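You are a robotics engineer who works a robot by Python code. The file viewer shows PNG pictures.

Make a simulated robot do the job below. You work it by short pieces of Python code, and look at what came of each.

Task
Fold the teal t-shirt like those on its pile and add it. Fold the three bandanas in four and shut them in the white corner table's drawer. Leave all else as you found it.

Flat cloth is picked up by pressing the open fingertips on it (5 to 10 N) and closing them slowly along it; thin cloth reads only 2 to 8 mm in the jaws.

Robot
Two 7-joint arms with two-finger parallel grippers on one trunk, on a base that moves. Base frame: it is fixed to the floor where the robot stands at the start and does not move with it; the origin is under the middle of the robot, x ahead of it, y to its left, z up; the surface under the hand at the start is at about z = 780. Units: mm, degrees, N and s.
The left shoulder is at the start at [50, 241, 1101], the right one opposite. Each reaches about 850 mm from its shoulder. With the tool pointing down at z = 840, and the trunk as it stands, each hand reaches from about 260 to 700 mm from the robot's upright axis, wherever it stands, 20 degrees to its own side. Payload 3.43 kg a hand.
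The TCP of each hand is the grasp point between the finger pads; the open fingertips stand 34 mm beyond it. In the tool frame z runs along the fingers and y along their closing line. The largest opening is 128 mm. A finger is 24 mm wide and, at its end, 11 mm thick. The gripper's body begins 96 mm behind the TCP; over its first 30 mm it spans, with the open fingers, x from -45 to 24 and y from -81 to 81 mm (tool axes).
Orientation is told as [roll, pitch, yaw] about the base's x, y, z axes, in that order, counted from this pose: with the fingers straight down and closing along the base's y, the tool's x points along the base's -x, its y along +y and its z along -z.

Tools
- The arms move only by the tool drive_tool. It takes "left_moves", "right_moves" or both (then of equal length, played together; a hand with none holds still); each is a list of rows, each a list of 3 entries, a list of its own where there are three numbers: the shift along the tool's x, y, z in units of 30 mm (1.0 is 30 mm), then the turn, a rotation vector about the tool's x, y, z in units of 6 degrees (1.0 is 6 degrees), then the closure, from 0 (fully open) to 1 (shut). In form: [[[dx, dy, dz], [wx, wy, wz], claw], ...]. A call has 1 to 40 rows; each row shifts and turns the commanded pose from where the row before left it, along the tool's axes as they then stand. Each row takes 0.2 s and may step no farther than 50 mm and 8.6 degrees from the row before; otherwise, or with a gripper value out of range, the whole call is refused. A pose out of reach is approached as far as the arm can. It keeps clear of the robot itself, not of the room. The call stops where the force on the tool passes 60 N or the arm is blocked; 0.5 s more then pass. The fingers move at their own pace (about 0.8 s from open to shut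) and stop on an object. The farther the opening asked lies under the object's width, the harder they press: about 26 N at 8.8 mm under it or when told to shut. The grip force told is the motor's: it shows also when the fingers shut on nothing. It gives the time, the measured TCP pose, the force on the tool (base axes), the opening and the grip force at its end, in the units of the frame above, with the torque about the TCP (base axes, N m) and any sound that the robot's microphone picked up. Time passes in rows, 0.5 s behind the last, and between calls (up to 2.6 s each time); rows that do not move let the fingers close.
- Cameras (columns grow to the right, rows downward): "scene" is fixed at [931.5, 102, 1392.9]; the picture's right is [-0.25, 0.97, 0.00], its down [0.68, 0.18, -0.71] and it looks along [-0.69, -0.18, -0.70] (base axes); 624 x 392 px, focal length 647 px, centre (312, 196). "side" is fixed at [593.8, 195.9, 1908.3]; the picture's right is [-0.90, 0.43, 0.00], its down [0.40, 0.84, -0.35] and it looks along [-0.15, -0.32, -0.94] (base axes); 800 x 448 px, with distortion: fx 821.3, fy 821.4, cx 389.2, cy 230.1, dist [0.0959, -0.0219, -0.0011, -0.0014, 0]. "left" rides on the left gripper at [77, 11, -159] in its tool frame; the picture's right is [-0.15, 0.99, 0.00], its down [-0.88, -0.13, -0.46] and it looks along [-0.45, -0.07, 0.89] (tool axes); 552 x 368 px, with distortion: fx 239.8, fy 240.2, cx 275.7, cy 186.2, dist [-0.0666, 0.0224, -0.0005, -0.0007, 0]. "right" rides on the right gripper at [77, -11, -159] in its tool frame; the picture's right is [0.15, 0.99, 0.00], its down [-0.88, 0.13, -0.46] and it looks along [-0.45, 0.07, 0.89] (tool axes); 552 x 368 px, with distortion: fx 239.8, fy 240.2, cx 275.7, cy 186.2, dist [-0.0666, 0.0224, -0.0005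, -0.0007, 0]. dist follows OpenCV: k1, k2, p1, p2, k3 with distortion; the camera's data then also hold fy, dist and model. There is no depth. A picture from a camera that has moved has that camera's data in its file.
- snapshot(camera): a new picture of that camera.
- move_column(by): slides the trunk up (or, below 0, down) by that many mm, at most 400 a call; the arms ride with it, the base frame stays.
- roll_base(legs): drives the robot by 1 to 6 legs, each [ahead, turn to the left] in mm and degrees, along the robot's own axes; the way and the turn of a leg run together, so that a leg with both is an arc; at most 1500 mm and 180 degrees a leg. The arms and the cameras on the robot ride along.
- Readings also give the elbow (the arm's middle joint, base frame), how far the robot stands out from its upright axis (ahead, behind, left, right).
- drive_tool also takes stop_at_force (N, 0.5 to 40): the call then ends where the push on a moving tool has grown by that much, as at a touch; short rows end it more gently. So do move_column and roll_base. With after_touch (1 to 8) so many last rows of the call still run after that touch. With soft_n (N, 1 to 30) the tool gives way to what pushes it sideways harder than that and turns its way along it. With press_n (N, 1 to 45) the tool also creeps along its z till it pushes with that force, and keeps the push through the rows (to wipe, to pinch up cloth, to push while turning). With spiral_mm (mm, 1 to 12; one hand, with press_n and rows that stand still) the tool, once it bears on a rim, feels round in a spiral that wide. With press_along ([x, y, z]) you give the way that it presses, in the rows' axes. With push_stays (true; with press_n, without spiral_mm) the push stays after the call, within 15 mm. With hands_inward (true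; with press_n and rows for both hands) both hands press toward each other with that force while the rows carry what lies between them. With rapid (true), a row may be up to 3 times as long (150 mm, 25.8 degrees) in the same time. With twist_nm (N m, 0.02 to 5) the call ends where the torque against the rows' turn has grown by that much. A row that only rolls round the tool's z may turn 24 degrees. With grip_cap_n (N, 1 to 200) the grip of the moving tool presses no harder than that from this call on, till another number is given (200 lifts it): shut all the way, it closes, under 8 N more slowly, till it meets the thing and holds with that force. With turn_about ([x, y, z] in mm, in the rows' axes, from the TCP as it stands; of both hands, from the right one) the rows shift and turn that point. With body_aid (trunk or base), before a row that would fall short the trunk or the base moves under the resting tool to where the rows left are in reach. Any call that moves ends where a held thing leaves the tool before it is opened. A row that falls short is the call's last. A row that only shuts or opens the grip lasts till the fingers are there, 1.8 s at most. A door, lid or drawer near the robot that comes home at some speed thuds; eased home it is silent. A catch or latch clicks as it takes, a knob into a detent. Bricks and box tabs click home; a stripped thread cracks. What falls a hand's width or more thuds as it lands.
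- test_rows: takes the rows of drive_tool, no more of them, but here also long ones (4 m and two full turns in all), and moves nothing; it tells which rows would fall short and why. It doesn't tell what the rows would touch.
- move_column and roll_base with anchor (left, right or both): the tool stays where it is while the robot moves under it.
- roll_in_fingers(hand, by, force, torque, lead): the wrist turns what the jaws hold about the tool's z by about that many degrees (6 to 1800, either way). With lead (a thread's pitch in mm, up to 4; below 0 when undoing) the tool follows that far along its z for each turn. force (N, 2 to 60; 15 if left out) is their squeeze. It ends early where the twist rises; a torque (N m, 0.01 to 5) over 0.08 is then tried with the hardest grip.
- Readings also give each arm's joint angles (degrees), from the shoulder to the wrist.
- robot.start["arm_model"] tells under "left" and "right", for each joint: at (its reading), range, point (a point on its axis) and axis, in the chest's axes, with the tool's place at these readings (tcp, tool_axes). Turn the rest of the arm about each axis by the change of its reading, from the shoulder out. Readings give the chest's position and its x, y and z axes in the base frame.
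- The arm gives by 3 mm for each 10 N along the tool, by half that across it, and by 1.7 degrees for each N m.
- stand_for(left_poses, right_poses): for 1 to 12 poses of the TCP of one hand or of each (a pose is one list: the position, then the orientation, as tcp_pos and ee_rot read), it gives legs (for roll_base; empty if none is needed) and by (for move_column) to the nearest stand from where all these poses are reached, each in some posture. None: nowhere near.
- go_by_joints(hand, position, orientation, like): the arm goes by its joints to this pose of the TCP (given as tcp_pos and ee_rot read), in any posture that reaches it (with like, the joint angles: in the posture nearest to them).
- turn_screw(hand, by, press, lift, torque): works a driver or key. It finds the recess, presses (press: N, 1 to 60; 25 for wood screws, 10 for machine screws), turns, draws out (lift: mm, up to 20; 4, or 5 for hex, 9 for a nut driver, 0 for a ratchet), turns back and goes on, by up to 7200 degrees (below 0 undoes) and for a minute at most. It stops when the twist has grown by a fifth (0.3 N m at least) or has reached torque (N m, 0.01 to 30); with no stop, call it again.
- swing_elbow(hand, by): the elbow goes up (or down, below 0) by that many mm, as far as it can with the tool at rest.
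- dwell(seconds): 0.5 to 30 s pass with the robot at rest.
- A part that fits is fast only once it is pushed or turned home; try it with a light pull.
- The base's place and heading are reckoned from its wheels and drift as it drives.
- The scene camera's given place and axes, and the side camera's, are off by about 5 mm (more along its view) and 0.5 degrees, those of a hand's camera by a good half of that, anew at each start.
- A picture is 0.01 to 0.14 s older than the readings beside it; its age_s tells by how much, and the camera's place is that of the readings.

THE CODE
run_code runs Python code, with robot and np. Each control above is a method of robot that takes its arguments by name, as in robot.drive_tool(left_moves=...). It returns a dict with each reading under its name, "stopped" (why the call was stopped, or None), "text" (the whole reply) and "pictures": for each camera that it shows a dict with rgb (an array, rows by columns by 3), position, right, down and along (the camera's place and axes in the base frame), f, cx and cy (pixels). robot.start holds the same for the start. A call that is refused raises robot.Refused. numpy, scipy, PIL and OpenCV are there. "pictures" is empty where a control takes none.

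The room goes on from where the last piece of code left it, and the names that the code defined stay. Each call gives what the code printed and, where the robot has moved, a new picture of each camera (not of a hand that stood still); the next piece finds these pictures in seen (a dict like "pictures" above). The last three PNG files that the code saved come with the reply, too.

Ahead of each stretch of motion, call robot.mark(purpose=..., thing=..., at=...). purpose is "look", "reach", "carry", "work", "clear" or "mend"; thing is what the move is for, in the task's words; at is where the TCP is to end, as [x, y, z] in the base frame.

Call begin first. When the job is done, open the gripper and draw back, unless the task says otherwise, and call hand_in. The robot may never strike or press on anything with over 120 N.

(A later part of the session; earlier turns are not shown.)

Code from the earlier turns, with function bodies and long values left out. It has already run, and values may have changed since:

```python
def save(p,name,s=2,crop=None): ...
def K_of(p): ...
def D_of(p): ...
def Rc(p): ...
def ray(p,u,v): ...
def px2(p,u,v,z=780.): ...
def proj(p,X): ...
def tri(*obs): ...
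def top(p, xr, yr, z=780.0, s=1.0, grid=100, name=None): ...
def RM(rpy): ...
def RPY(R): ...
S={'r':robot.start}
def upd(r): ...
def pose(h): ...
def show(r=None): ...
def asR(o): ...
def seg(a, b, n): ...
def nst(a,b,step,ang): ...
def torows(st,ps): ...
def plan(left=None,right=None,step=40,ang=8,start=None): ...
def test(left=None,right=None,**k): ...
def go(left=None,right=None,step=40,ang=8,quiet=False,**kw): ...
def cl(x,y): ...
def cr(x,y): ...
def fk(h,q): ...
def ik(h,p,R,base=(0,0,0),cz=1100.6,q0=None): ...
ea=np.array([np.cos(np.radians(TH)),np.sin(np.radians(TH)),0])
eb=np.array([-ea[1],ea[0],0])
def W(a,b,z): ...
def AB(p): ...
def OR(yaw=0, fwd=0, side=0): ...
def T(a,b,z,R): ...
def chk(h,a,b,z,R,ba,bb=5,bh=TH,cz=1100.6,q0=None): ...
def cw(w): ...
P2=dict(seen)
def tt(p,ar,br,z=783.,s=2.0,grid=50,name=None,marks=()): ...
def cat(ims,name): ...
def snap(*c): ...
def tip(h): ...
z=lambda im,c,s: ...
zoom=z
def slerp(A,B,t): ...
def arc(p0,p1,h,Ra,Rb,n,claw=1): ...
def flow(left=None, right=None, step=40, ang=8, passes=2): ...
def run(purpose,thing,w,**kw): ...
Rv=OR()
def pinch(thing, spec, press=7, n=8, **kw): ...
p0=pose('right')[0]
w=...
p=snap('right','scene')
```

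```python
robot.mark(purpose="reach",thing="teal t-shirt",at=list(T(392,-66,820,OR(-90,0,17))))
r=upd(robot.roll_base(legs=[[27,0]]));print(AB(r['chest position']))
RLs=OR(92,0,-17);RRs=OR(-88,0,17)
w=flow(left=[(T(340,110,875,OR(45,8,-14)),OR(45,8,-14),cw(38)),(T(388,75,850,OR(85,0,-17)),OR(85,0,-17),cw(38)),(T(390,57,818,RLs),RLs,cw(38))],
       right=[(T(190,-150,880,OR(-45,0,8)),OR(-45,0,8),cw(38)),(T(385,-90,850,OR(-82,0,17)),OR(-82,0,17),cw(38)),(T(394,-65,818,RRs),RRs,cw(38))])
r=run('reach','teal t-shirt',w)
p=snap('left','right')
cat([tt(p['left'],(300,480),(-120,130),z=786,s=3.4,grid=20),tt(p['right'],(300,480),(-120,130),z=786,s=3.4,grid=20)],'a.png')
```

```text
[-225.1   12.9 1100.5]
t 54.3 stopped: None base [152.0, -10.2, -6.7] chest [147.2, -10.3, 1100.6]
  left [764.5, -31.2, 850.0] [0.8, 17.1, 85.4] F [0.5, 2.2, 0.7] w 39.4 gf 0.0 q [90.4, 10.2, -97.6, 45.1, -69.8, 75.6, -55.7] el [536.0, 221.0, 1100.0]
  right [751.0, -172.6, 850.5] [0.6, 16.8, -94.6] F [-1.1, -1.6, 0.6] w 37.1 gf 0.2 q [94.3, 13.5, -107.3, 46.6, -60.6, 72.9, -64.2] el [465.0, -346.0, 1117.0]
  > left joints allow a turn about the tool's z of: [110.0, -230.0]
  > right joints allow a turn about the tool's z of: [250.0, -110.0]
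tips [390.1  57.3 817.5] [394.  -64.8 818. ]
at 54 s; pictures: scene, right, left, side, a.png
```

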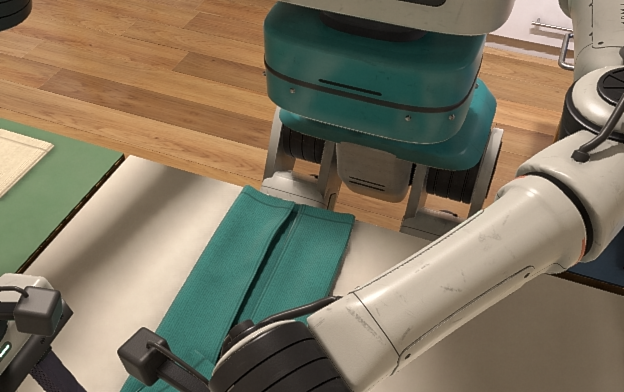

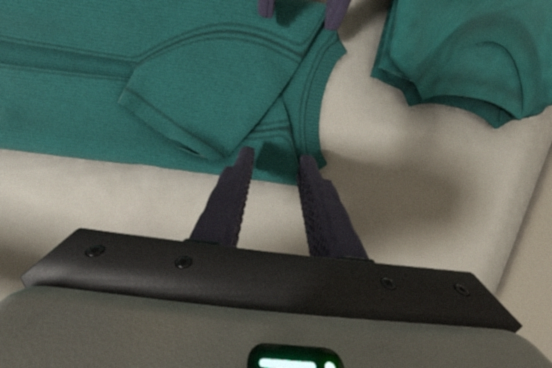

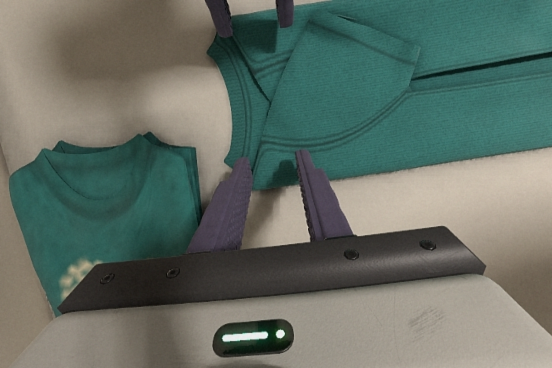

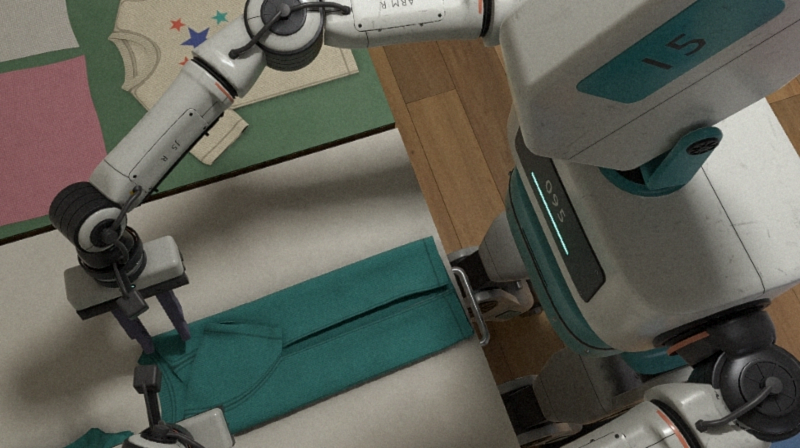

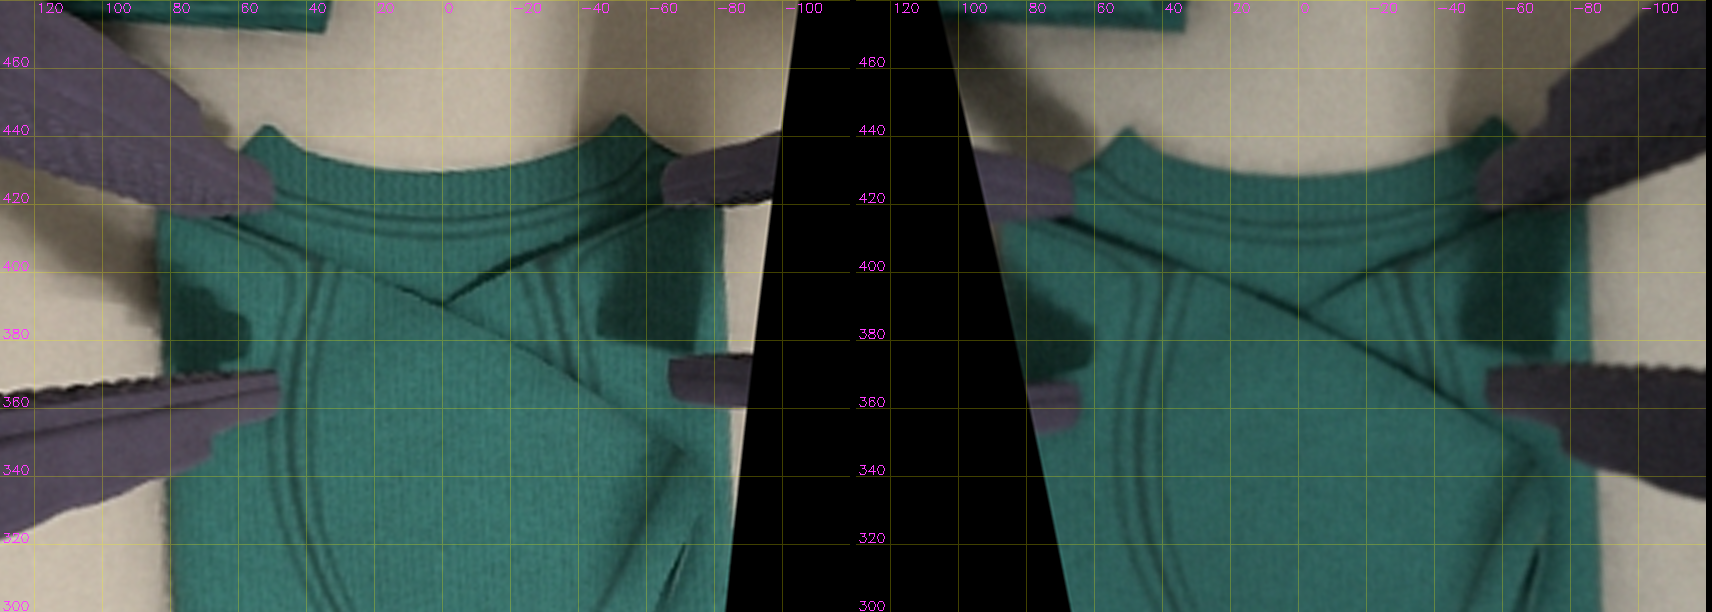

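```python
r=pinch('teal t-shirt',{'left':(391,62,793,RLs,-14*ea),'right':(394,-60,793,RRs,-14*ea)},n=8,press=8)
p=snap('left','right','side')
cat([zoom(p['left'],(170,0,390,220),4),zoom(p['right'],(170,0,390,220),4)],'a.png')
cat([tt(p['side'],(-20,500),(-150,150),s=1.8)],'b.png')
```

```text
t 59.0 stopped: None base [152.0, -10.2, -6.7] chest [146.3, -10.2, 1100.7]
  left [754.0, -29.1, 819.1] [0.0, 17.0, 85.0] F [2.9, -1.1, 8.5] w 6.7 gf 3.0 q [87.9, 12.6, -98.7, 50.5, -72.0, 71.2, -53.6] el [536.0, 234.0, 1086.0]
  right [739.6, -162.1, 819.2] [1.1, 17.5, -94.9] F [2.9, -0.1, 8.4] w 4.5 gf 25.5 q [91.9, 15.3, -107.9, 52.3, -62.5, 67.4, -61.0] el [462.0, -355.0, 1104.0]
  > left joints allow a turn about the tool's z of: [120.0, -230.0]
  > right joints allow a turn about the tool's z of: [240.0, -110.0]
tips [379.9  58.2 786.6] [381.7 -55.4 786.8]
at 59 s; pictures: scene, right, left, side, a.png, b.png
```

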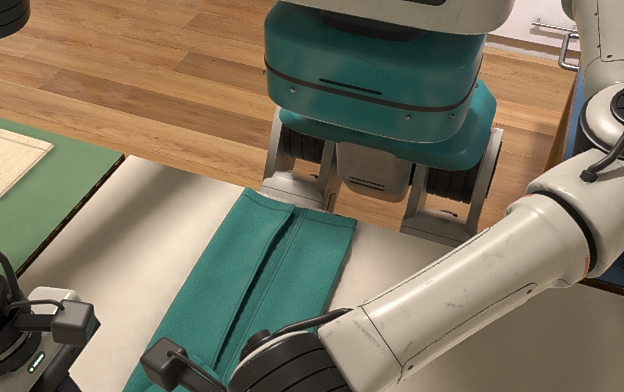

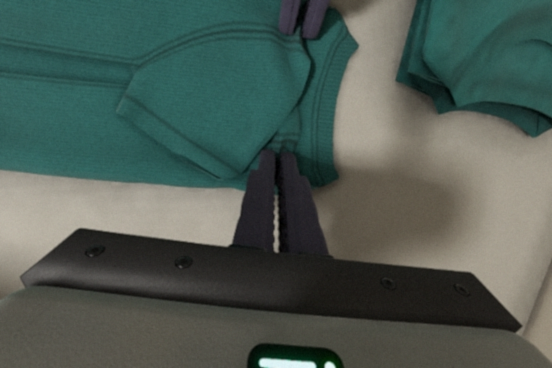

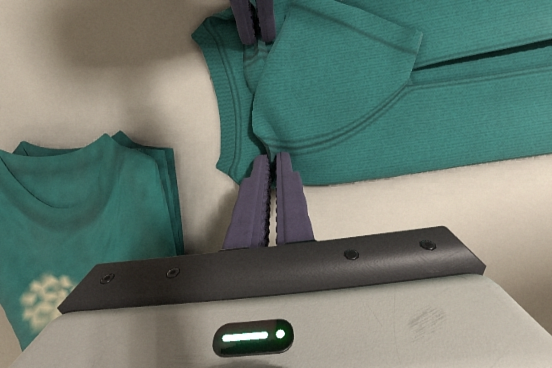

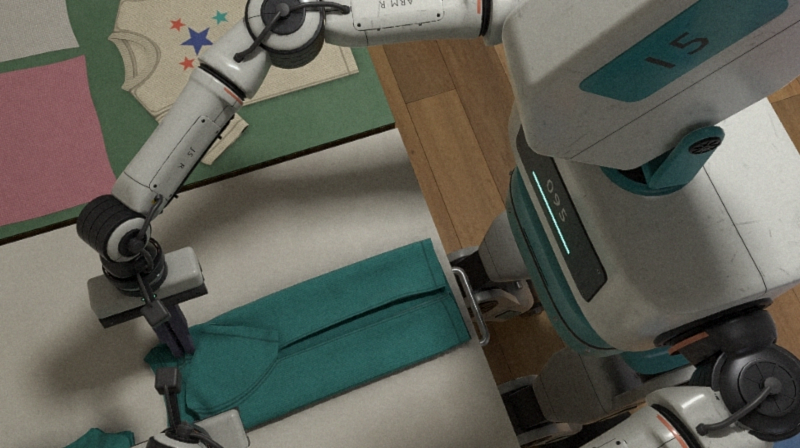

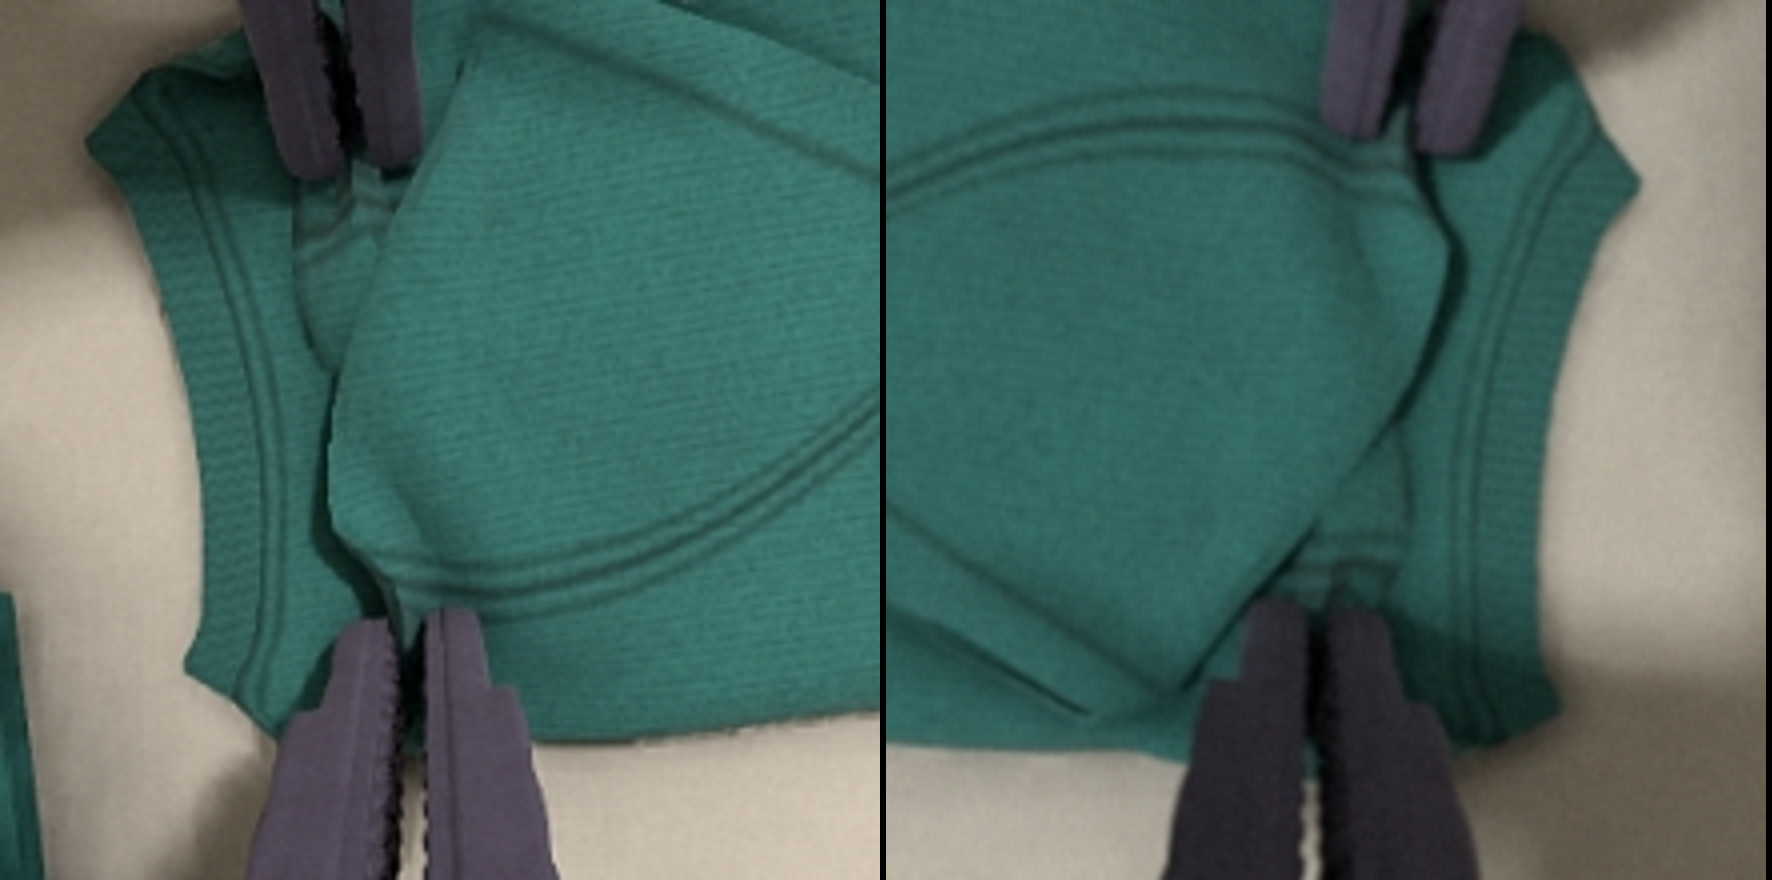

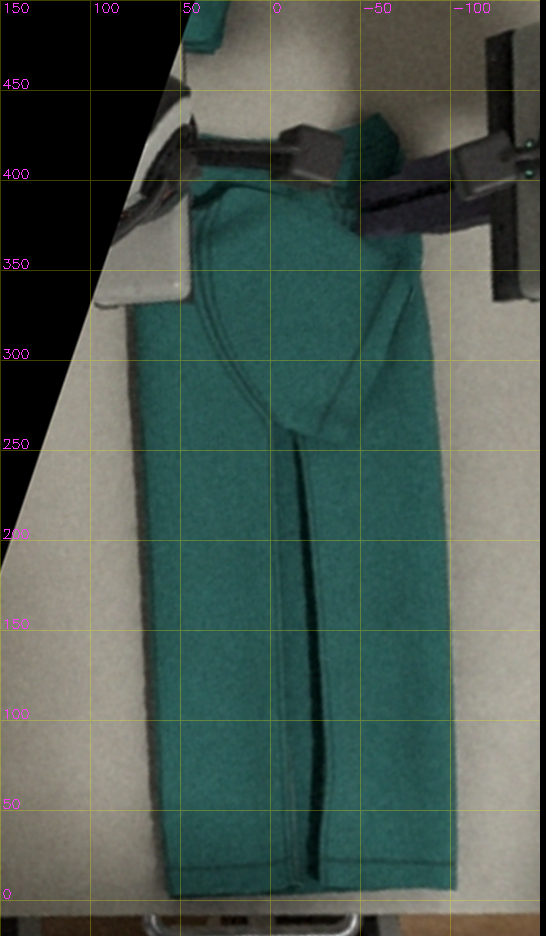

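```python
cat([tt(seen['left'],(320,470),(-110,110),z=784,s=4,grid=20),tt(seen['right'],(320,470),(-110,110),z=784,s=4,grid=20)],'a.png')
cat([zoom(seen['side'],(125,300,235,400),9)],'b.png')
```

```text
at 59 s; pictures: a.png, b.png
```

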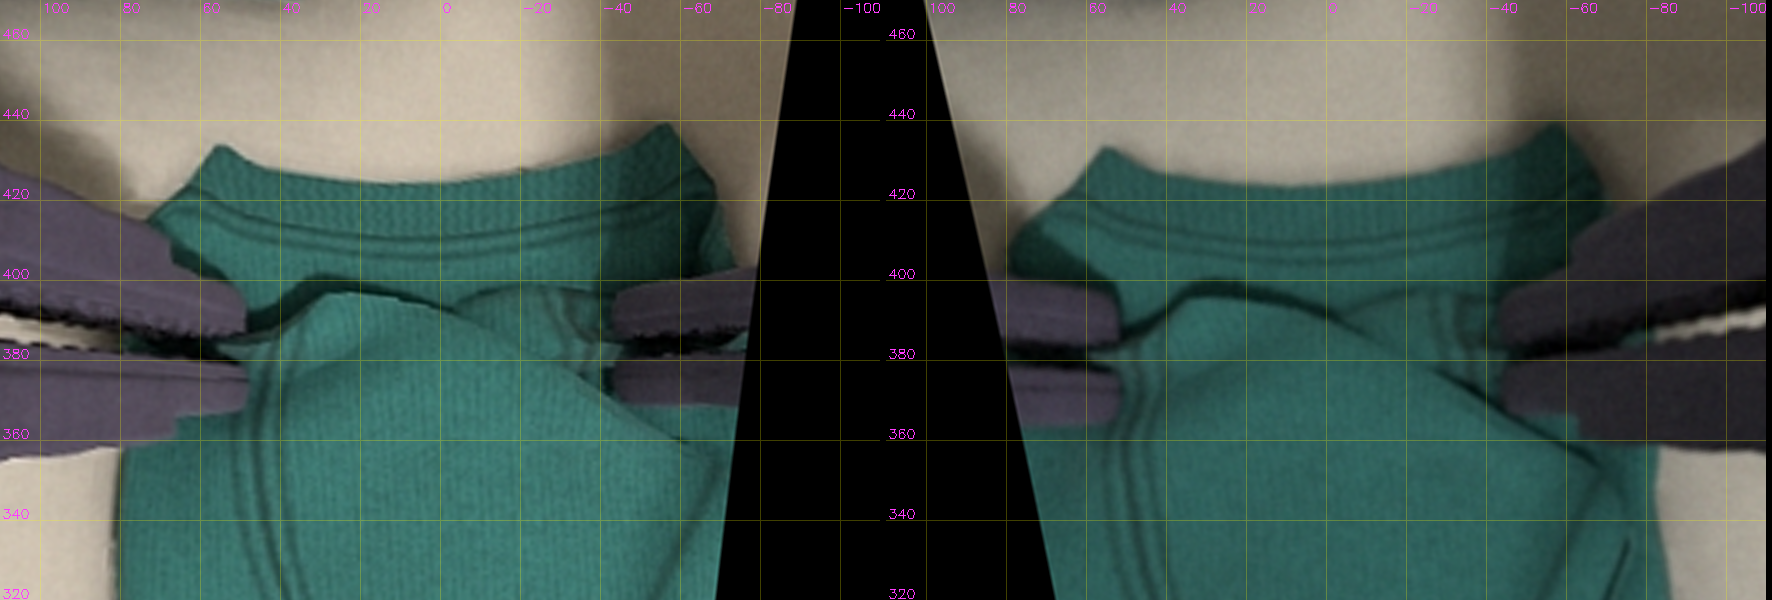

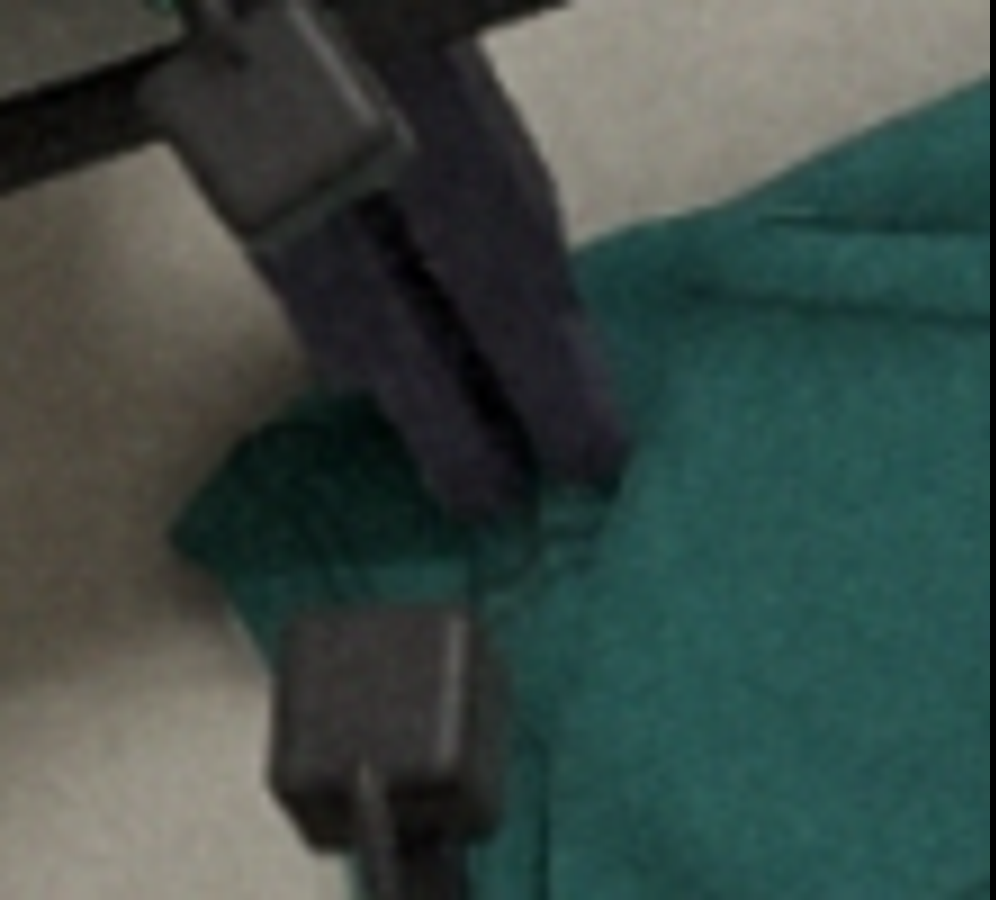

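```python
RL2=OR(92,-4,-17);RR2=OR(-88,-4,17)
w=dict(left=[(T(383,59,792,RLs),RLs,cw(12),2),(T(395,60,795,RL2),RL2,cw(34),3),(T(395,60,791,RL2),RL2,cw(34),1)],
       right=[(T(385,-56,792,RRs),RRs,cw(12),2),(T(398,-57,795,RR2),RR2,cw(34),3),(T(398,-57,791,RR2),RR2,cw(34),1)])
r=run('mend','teal t-shirt',w)
if r:
    p=snap('left','right')
    cat([tt(p['left'],(320,470),(-110,110),z=784,s=4,grid=20),tt(p['right'],(320,470),(-110,110),z=784,s=4,grid=20)],'a.png')
```

```text
t 60.5 stopped: None base [152.0, -10.2, -6.7] chest [146.7, -10.1, 1100.8]
  left [769.7, -29.0, 819.4] [4.9, 16.8, 84.7] F [-0.5, 0.3, 4.6] w 34.6 gf 0.2 q [86.0, 1.6, -96.6, 26.1, -68.2, 81.0, -67.1] el [532.0, 175.0, 1077.0]
  right [757.4, -166.0, 820.1] [-4.0, 16.9, -95.1] F [-1.7, -1.7, 3.8] w 34.2 gf 0.1 q [88.1, 3.7, -105.8, 26.3, -59.0, 79.9, -73.4] el [476.0, -294.0, 1085.0]
  > left joints allow a turn about the tool's z of: [100.0, -240.0]
  > right joints allow a turn about the tool's z of: [250.0, -100.0]
tips [392.5  60.3 787. ] [396.9 -57.5 787.6]
at 61 s; pictures: scene, right, left, side, a.png
```

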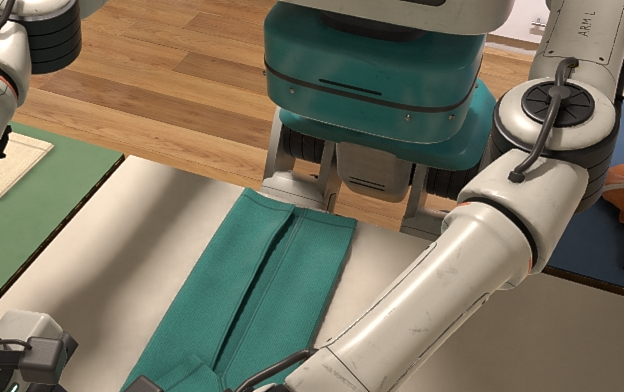

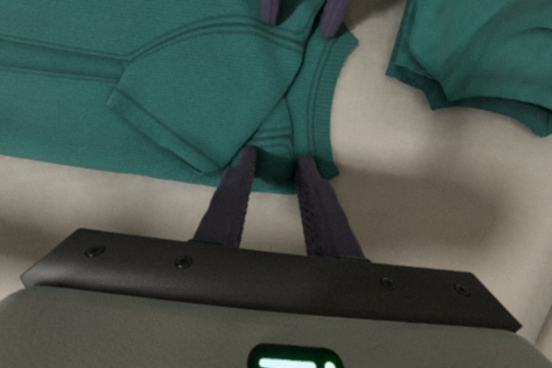

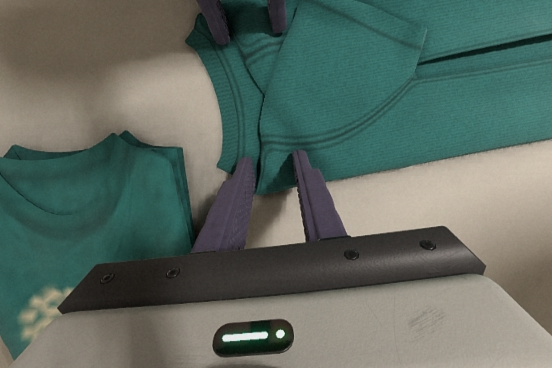

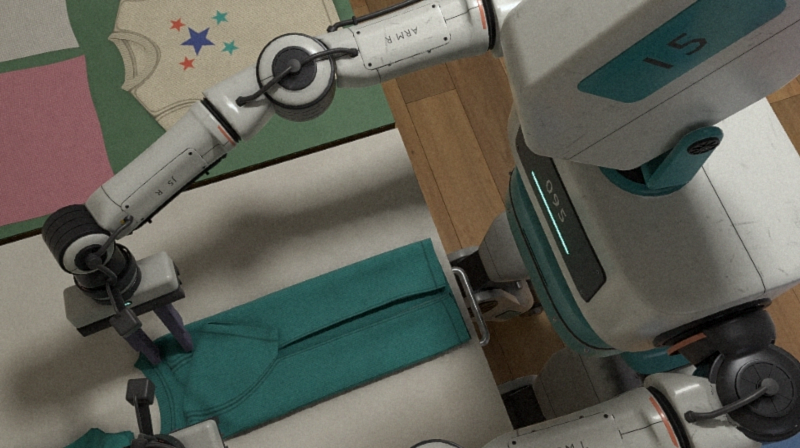

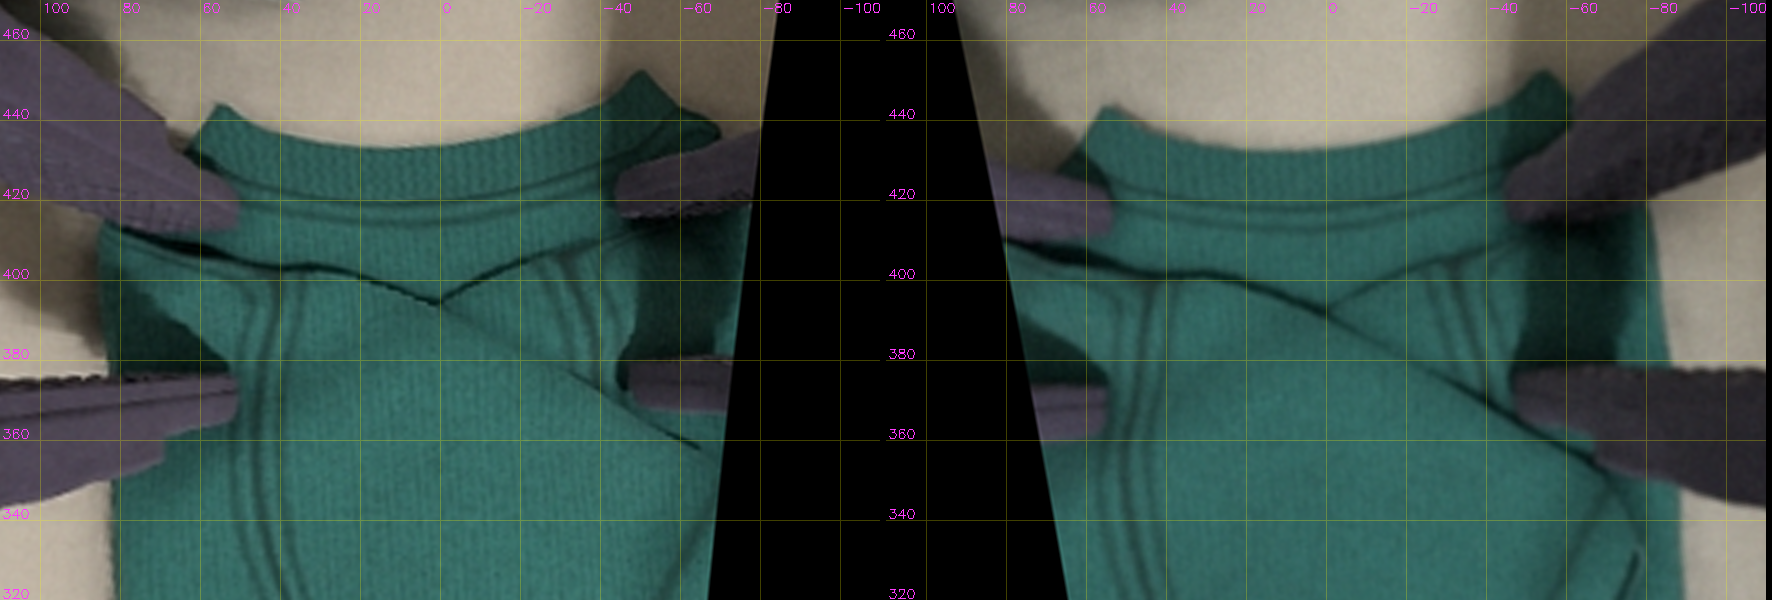

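```python
robot.mark(purpose="mend",thing="teal t-shirt",at=list(T(388,-57,787,RR2)))
w=dict(left=[(T(392.5,60,794,RL2),RL2,None,1),(T(395,60,794,RL2),RL2,None,1),(T(395,60,791,RL2),RL2,None,1)],
       right=[(T(397,-57.5,796,RR2),RR2,None,1),(T(404,-56,796,RR2),RR2,None,1),(T(404,-56,791,RR2),RR2,None,1)])
r=go(**w,quiet=True);print(tip('left'),tip('right'))
w={h:[(None,None,None,4),(pose(h)[0]-13*ea,None,1,7),(None,None,1,4)] for h in('left','right')}
r=go(**w,press_n=9);print(tip('left'),tip('right'))
p=snap('left','right')
cat([tt(p['left'],(320,470),(-110,110),z=784,s=4,grid=20),tt(p['right'],(320,470),(-110,110),z=784,s=4,grid=20)],'a.png')
cat([zoom(p['left'],(170,0,390,220),4),zoom(p['right'],(170,0,390,220),4)],'b.png')
```

```text
[395.1  60.1 789.4] [403.5 -55.8 788.8]
t 64.8 stopped: None base [152.0, -10.2, -6.7] chest [146.2, -10.2, 1100.7]
  left [759.4, -31.1, 818.7] [4.3, 16.8, 85.3] F [3.2, -0.1, 8.9] w 7.4 gf 7.8 q [86.5, 6.3, -97.1, 36.8, -69.2, 77.8, -60.8] el [535.0, 200.0, 1079.0]
  right [751.7, -161.0, 818.8] [-2.8, 17.3, -95.0] F [2.3, 0.5, 8.7] w 6.7 gf 4.7 q [89.1, 7.7, -105.9, 35.5, -60.0, 75.9, -69.0] el [473.0, -315.0, 1090.0]
  > left joints allow a turn about the tool's z of: [110.0, -240.0]
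  > right joints allow a turn about the tool's z of: [250.0, -100.0]
[383.   56.9 786.2] [391.3 -53.  786.4]
at 65 s; pictures: scene, right, left, side, a.png, b.png
```

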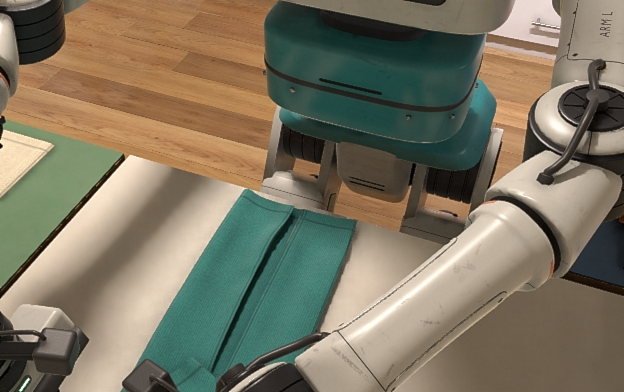

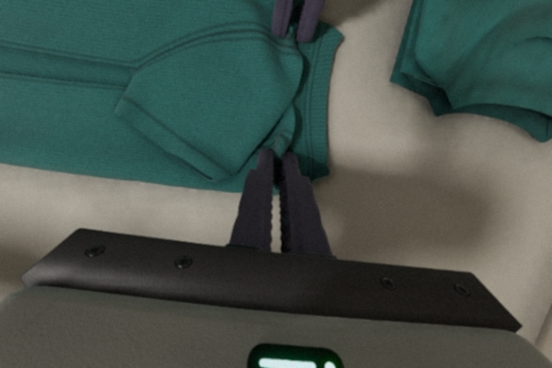

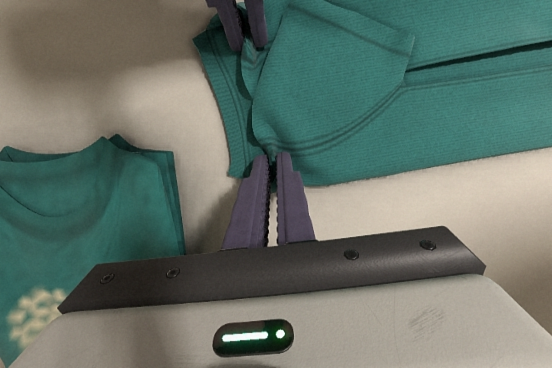

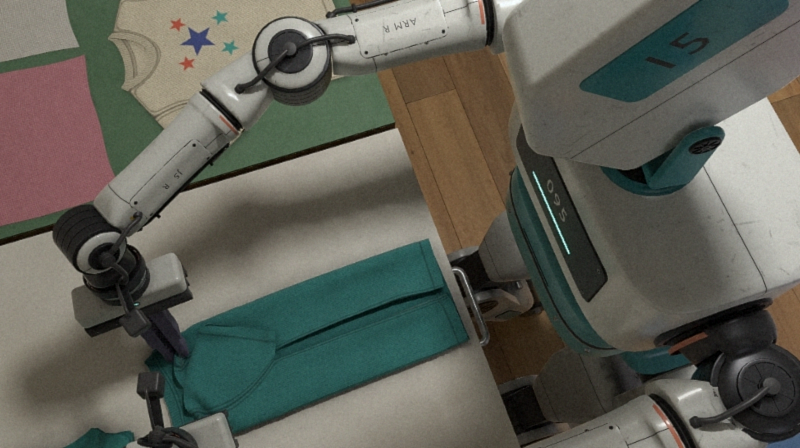

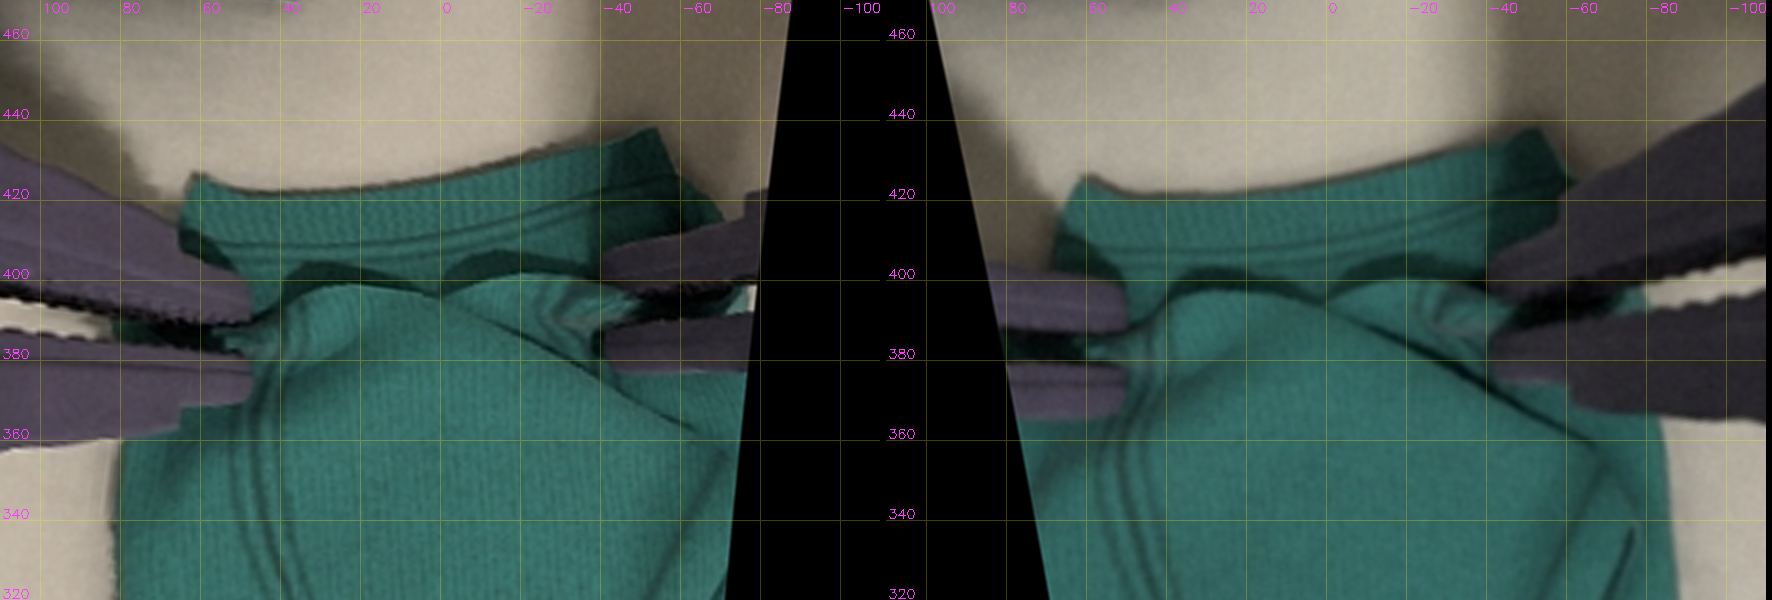

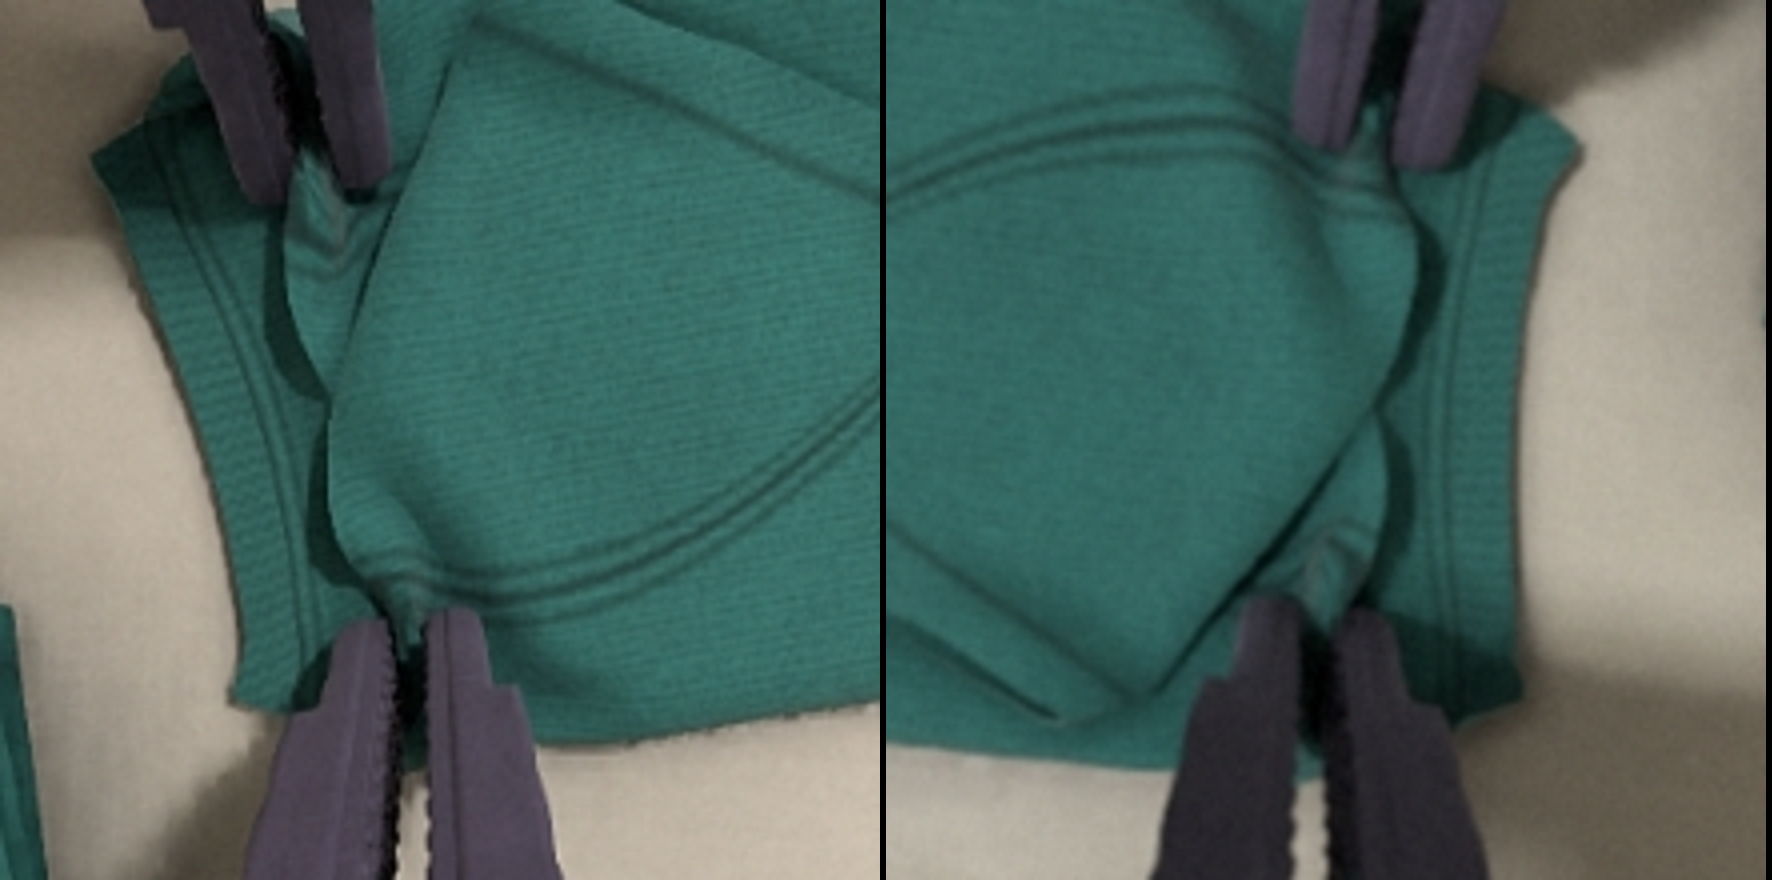

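```python
RLe=OR(92,4,-17);RRe=OR(-88,4,17)
tl,tr=tip('left'),tip('right')
wl=[(None,None,1,1)]+arc(tl,(68,43,808),112,pose('left')[1],RLe,22)
wr=[(None,None,1,1)]+arc(tr,(71,-71,808),112,pose('right')[1],RRe,22)
r=run('work','teal t-shirt',dict(left=wl,right=wr))
if r:
    p=snap('left','right','side','scene')
    cat([tt(p['left'],(-30,260),(-130,110),z=790,s=3,grid=20),tt(p['right'],(-30,260),(-130,110),z=790,s=3,grid=20)],'a.png')
    cat([zoom(p['scene'],(160,150,400,392),4),tt(p['side'],(-30,260),(-130,110),z=790,s=3,grid=20)],'b.png')
```

```text
t 69.9 stopped: None base [152.0, -10.2, -6.7] chest [147.3, -10.3, 1100.6]
  left [438.4, -5.4, 836.2] [-2.9, 17.1, 84.9] F [1.7, 0.2, 2.2] w 6.7 gf 5.6 q [98.3, 33.7, -107.2, 136.5, -102.3, 60.7, 17.4] el [509.0, 346.0, 1134.0]
  right [426.6, -139.9, 838.2] [4.0, 16.8, -94.8] F [0.0, 1.6, 2.1] w 6.4 gf 3.6 q [110.0, 44.0, -119.9, 140.4, -98.3, 52.5, 4.3] el [366.0, -484.0, 1172.0]
  > left joints allow a turn about the tool's z of: [190.0, -160.0]
  > right joints allow a turn about the tool's z of: [170.0, -180.0]
tips [ 65.4  43.3 803.7] [ 70.1 -71.8 805.7]
at 70 s; pictures: scene, right, left, side, a.png, b.png
```

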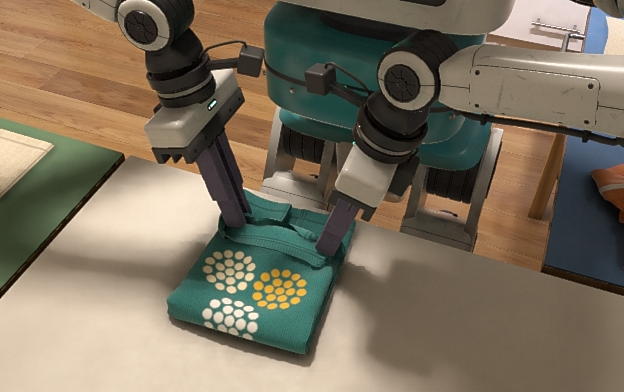

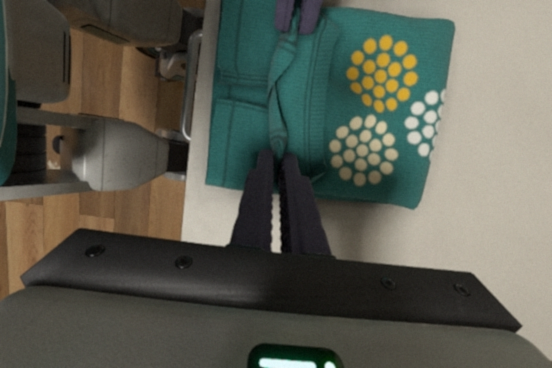

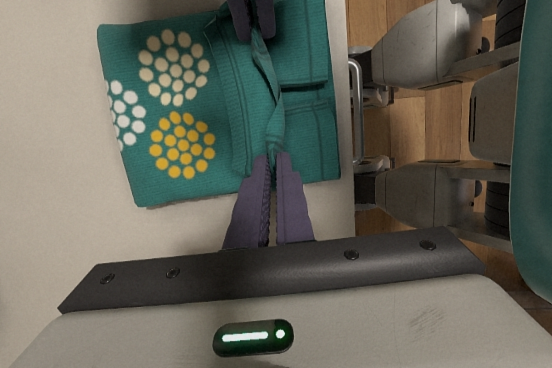

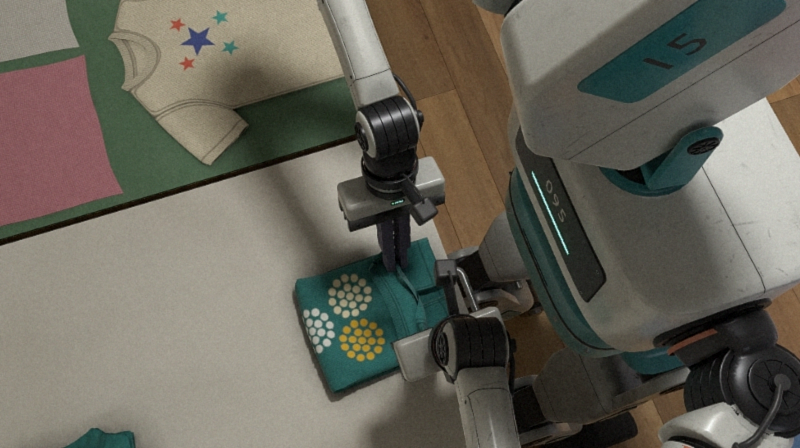

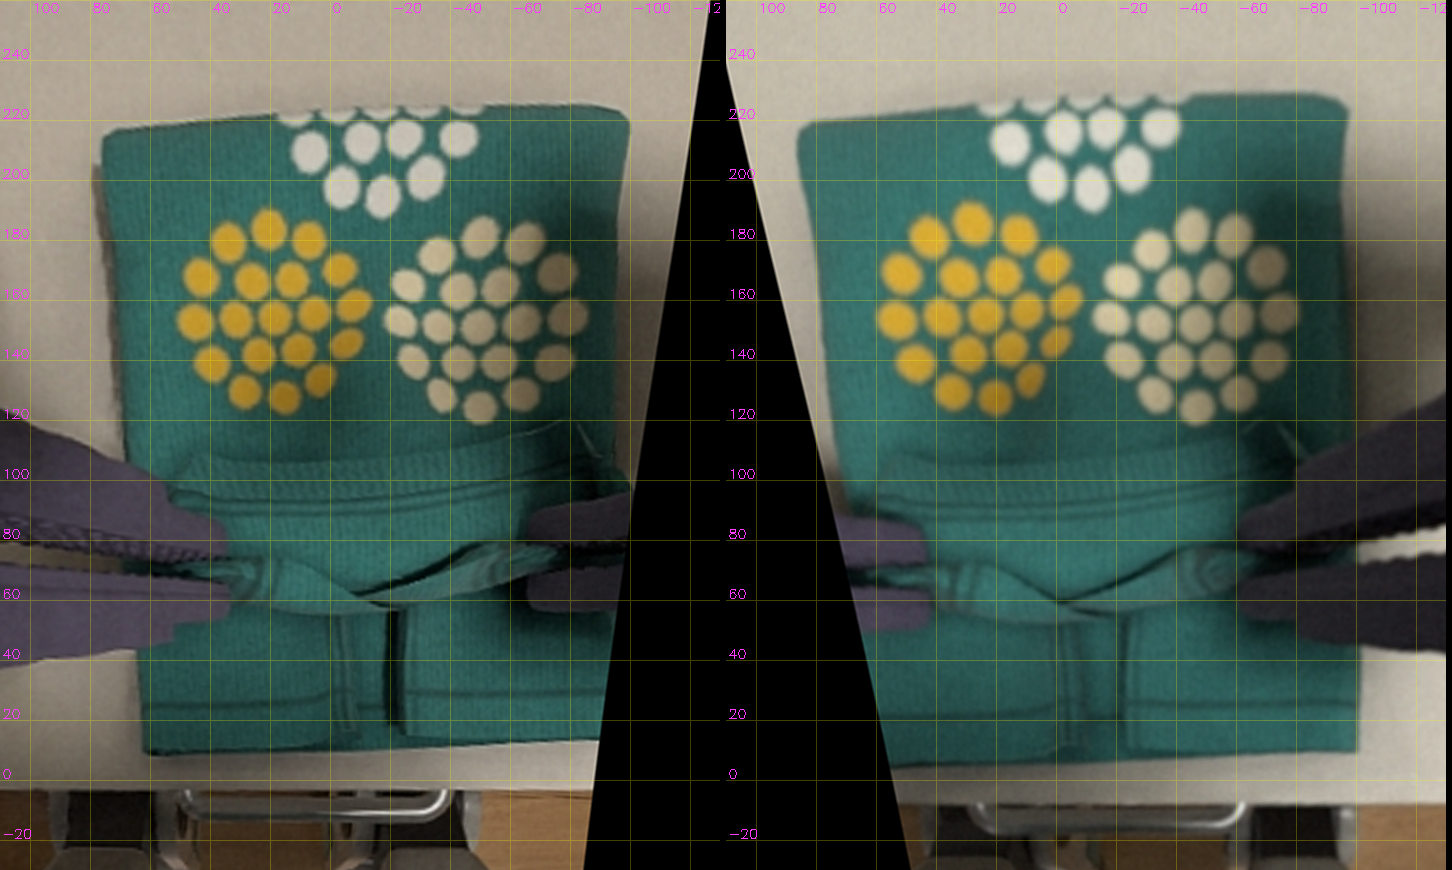

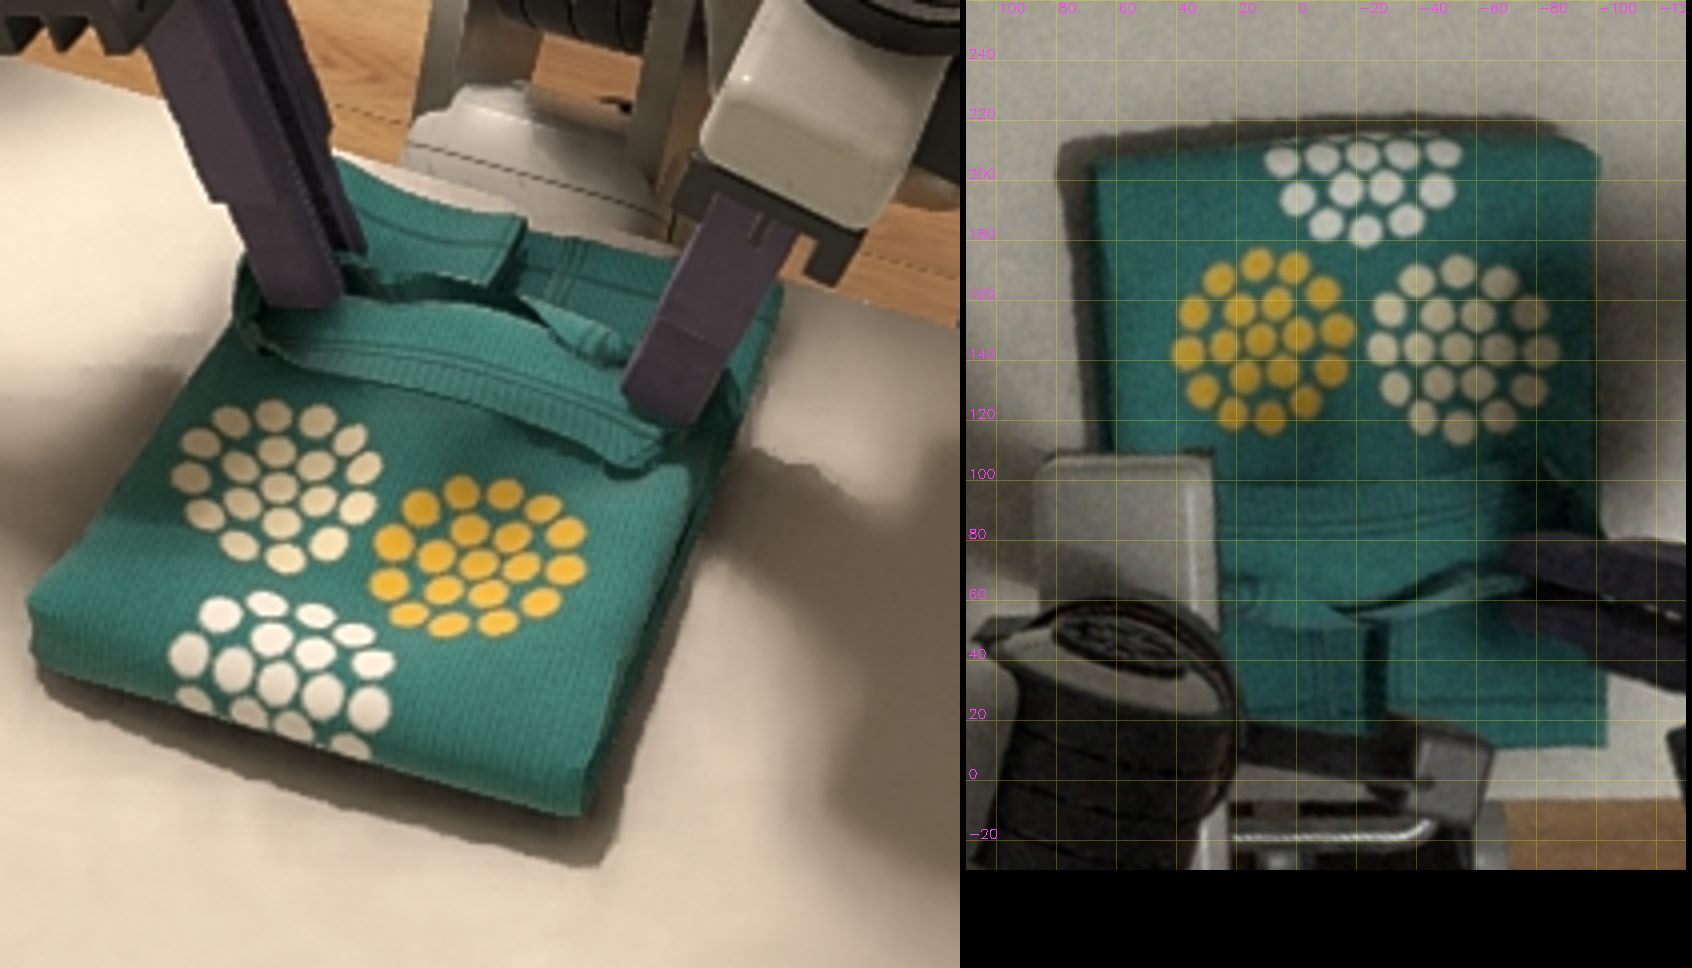

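```python
RLw=OR(92,-14,-15);RRw=OR(-88,-14,15)
wl=[(T(60,43,805,RLe),RLe,1,1),(T(50,43,807,RLw),RLw,cw(22),3),(T(47,43,807,RLw),RLw,cw(24),2),(T(-8,41,805,RLw),RLw,cw(24),7)]
wr=[(T(64,-71,806,RRe),RRe,1,1),(T(54,-71,807,RRw),RRw,cw(22),3),(T(51,-71,807,RRw),RRw,cw(24),2),(T(-4,-73,805,RRw),RRw,cw(24),7)]
r=run('work','teal t-shirt',dict(left=wl,right=wr))
if r:
    p=snap('left','right','side','scene')
    cat([tt(p['left'],(-50,240),(-130,110),z=797,s=3,grid=20),tt(p['right'],(-50,240),(-130,110),z=797,s=3,grid=20)],'a.png')
    cat([zoom(p['scene'],(160,150,400,392),4),tt(p['side'],(-50,240),(-130,110),z=797,s=3,grid=20)],'b.png')
```

```text
t 73.4 stopped: None base [152.0, -10.2, -6.7] chest [147.2, -10.4, 1100.7]
  left [376.1, -0.9, 836.3] [14.4, 14.5, 85.1] F [0.5, 0.6, 1.9] w 24.6 gf 0.1 q [96.2, 31.4, -105.7, 133.5, -82.5, 60.5, 7.5] el [515.0, 334.0, 1125.0]
  right [362.7, -132.1, 836.5] [-13.3, 15.5, -95.0] F [0.8, 0.5, -1.2] w 25.0 gf 0.2 q [107.6, 42.0, -118.6, 138.5, -77.9, 54.5, -7.3] el [377.0, -477.0, 1165.0]
  > left joints allow a turn about the tool's z of: [180.0, -240.0]
  > right joints allow a turn about the tool's z of: [200.0, -160.0]
tips [ -7.1  41.5 804.4] [ -4.4 -73.2 804.6]
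at 73 s; pictures: scene, right, left, side, a.png, b.png
```

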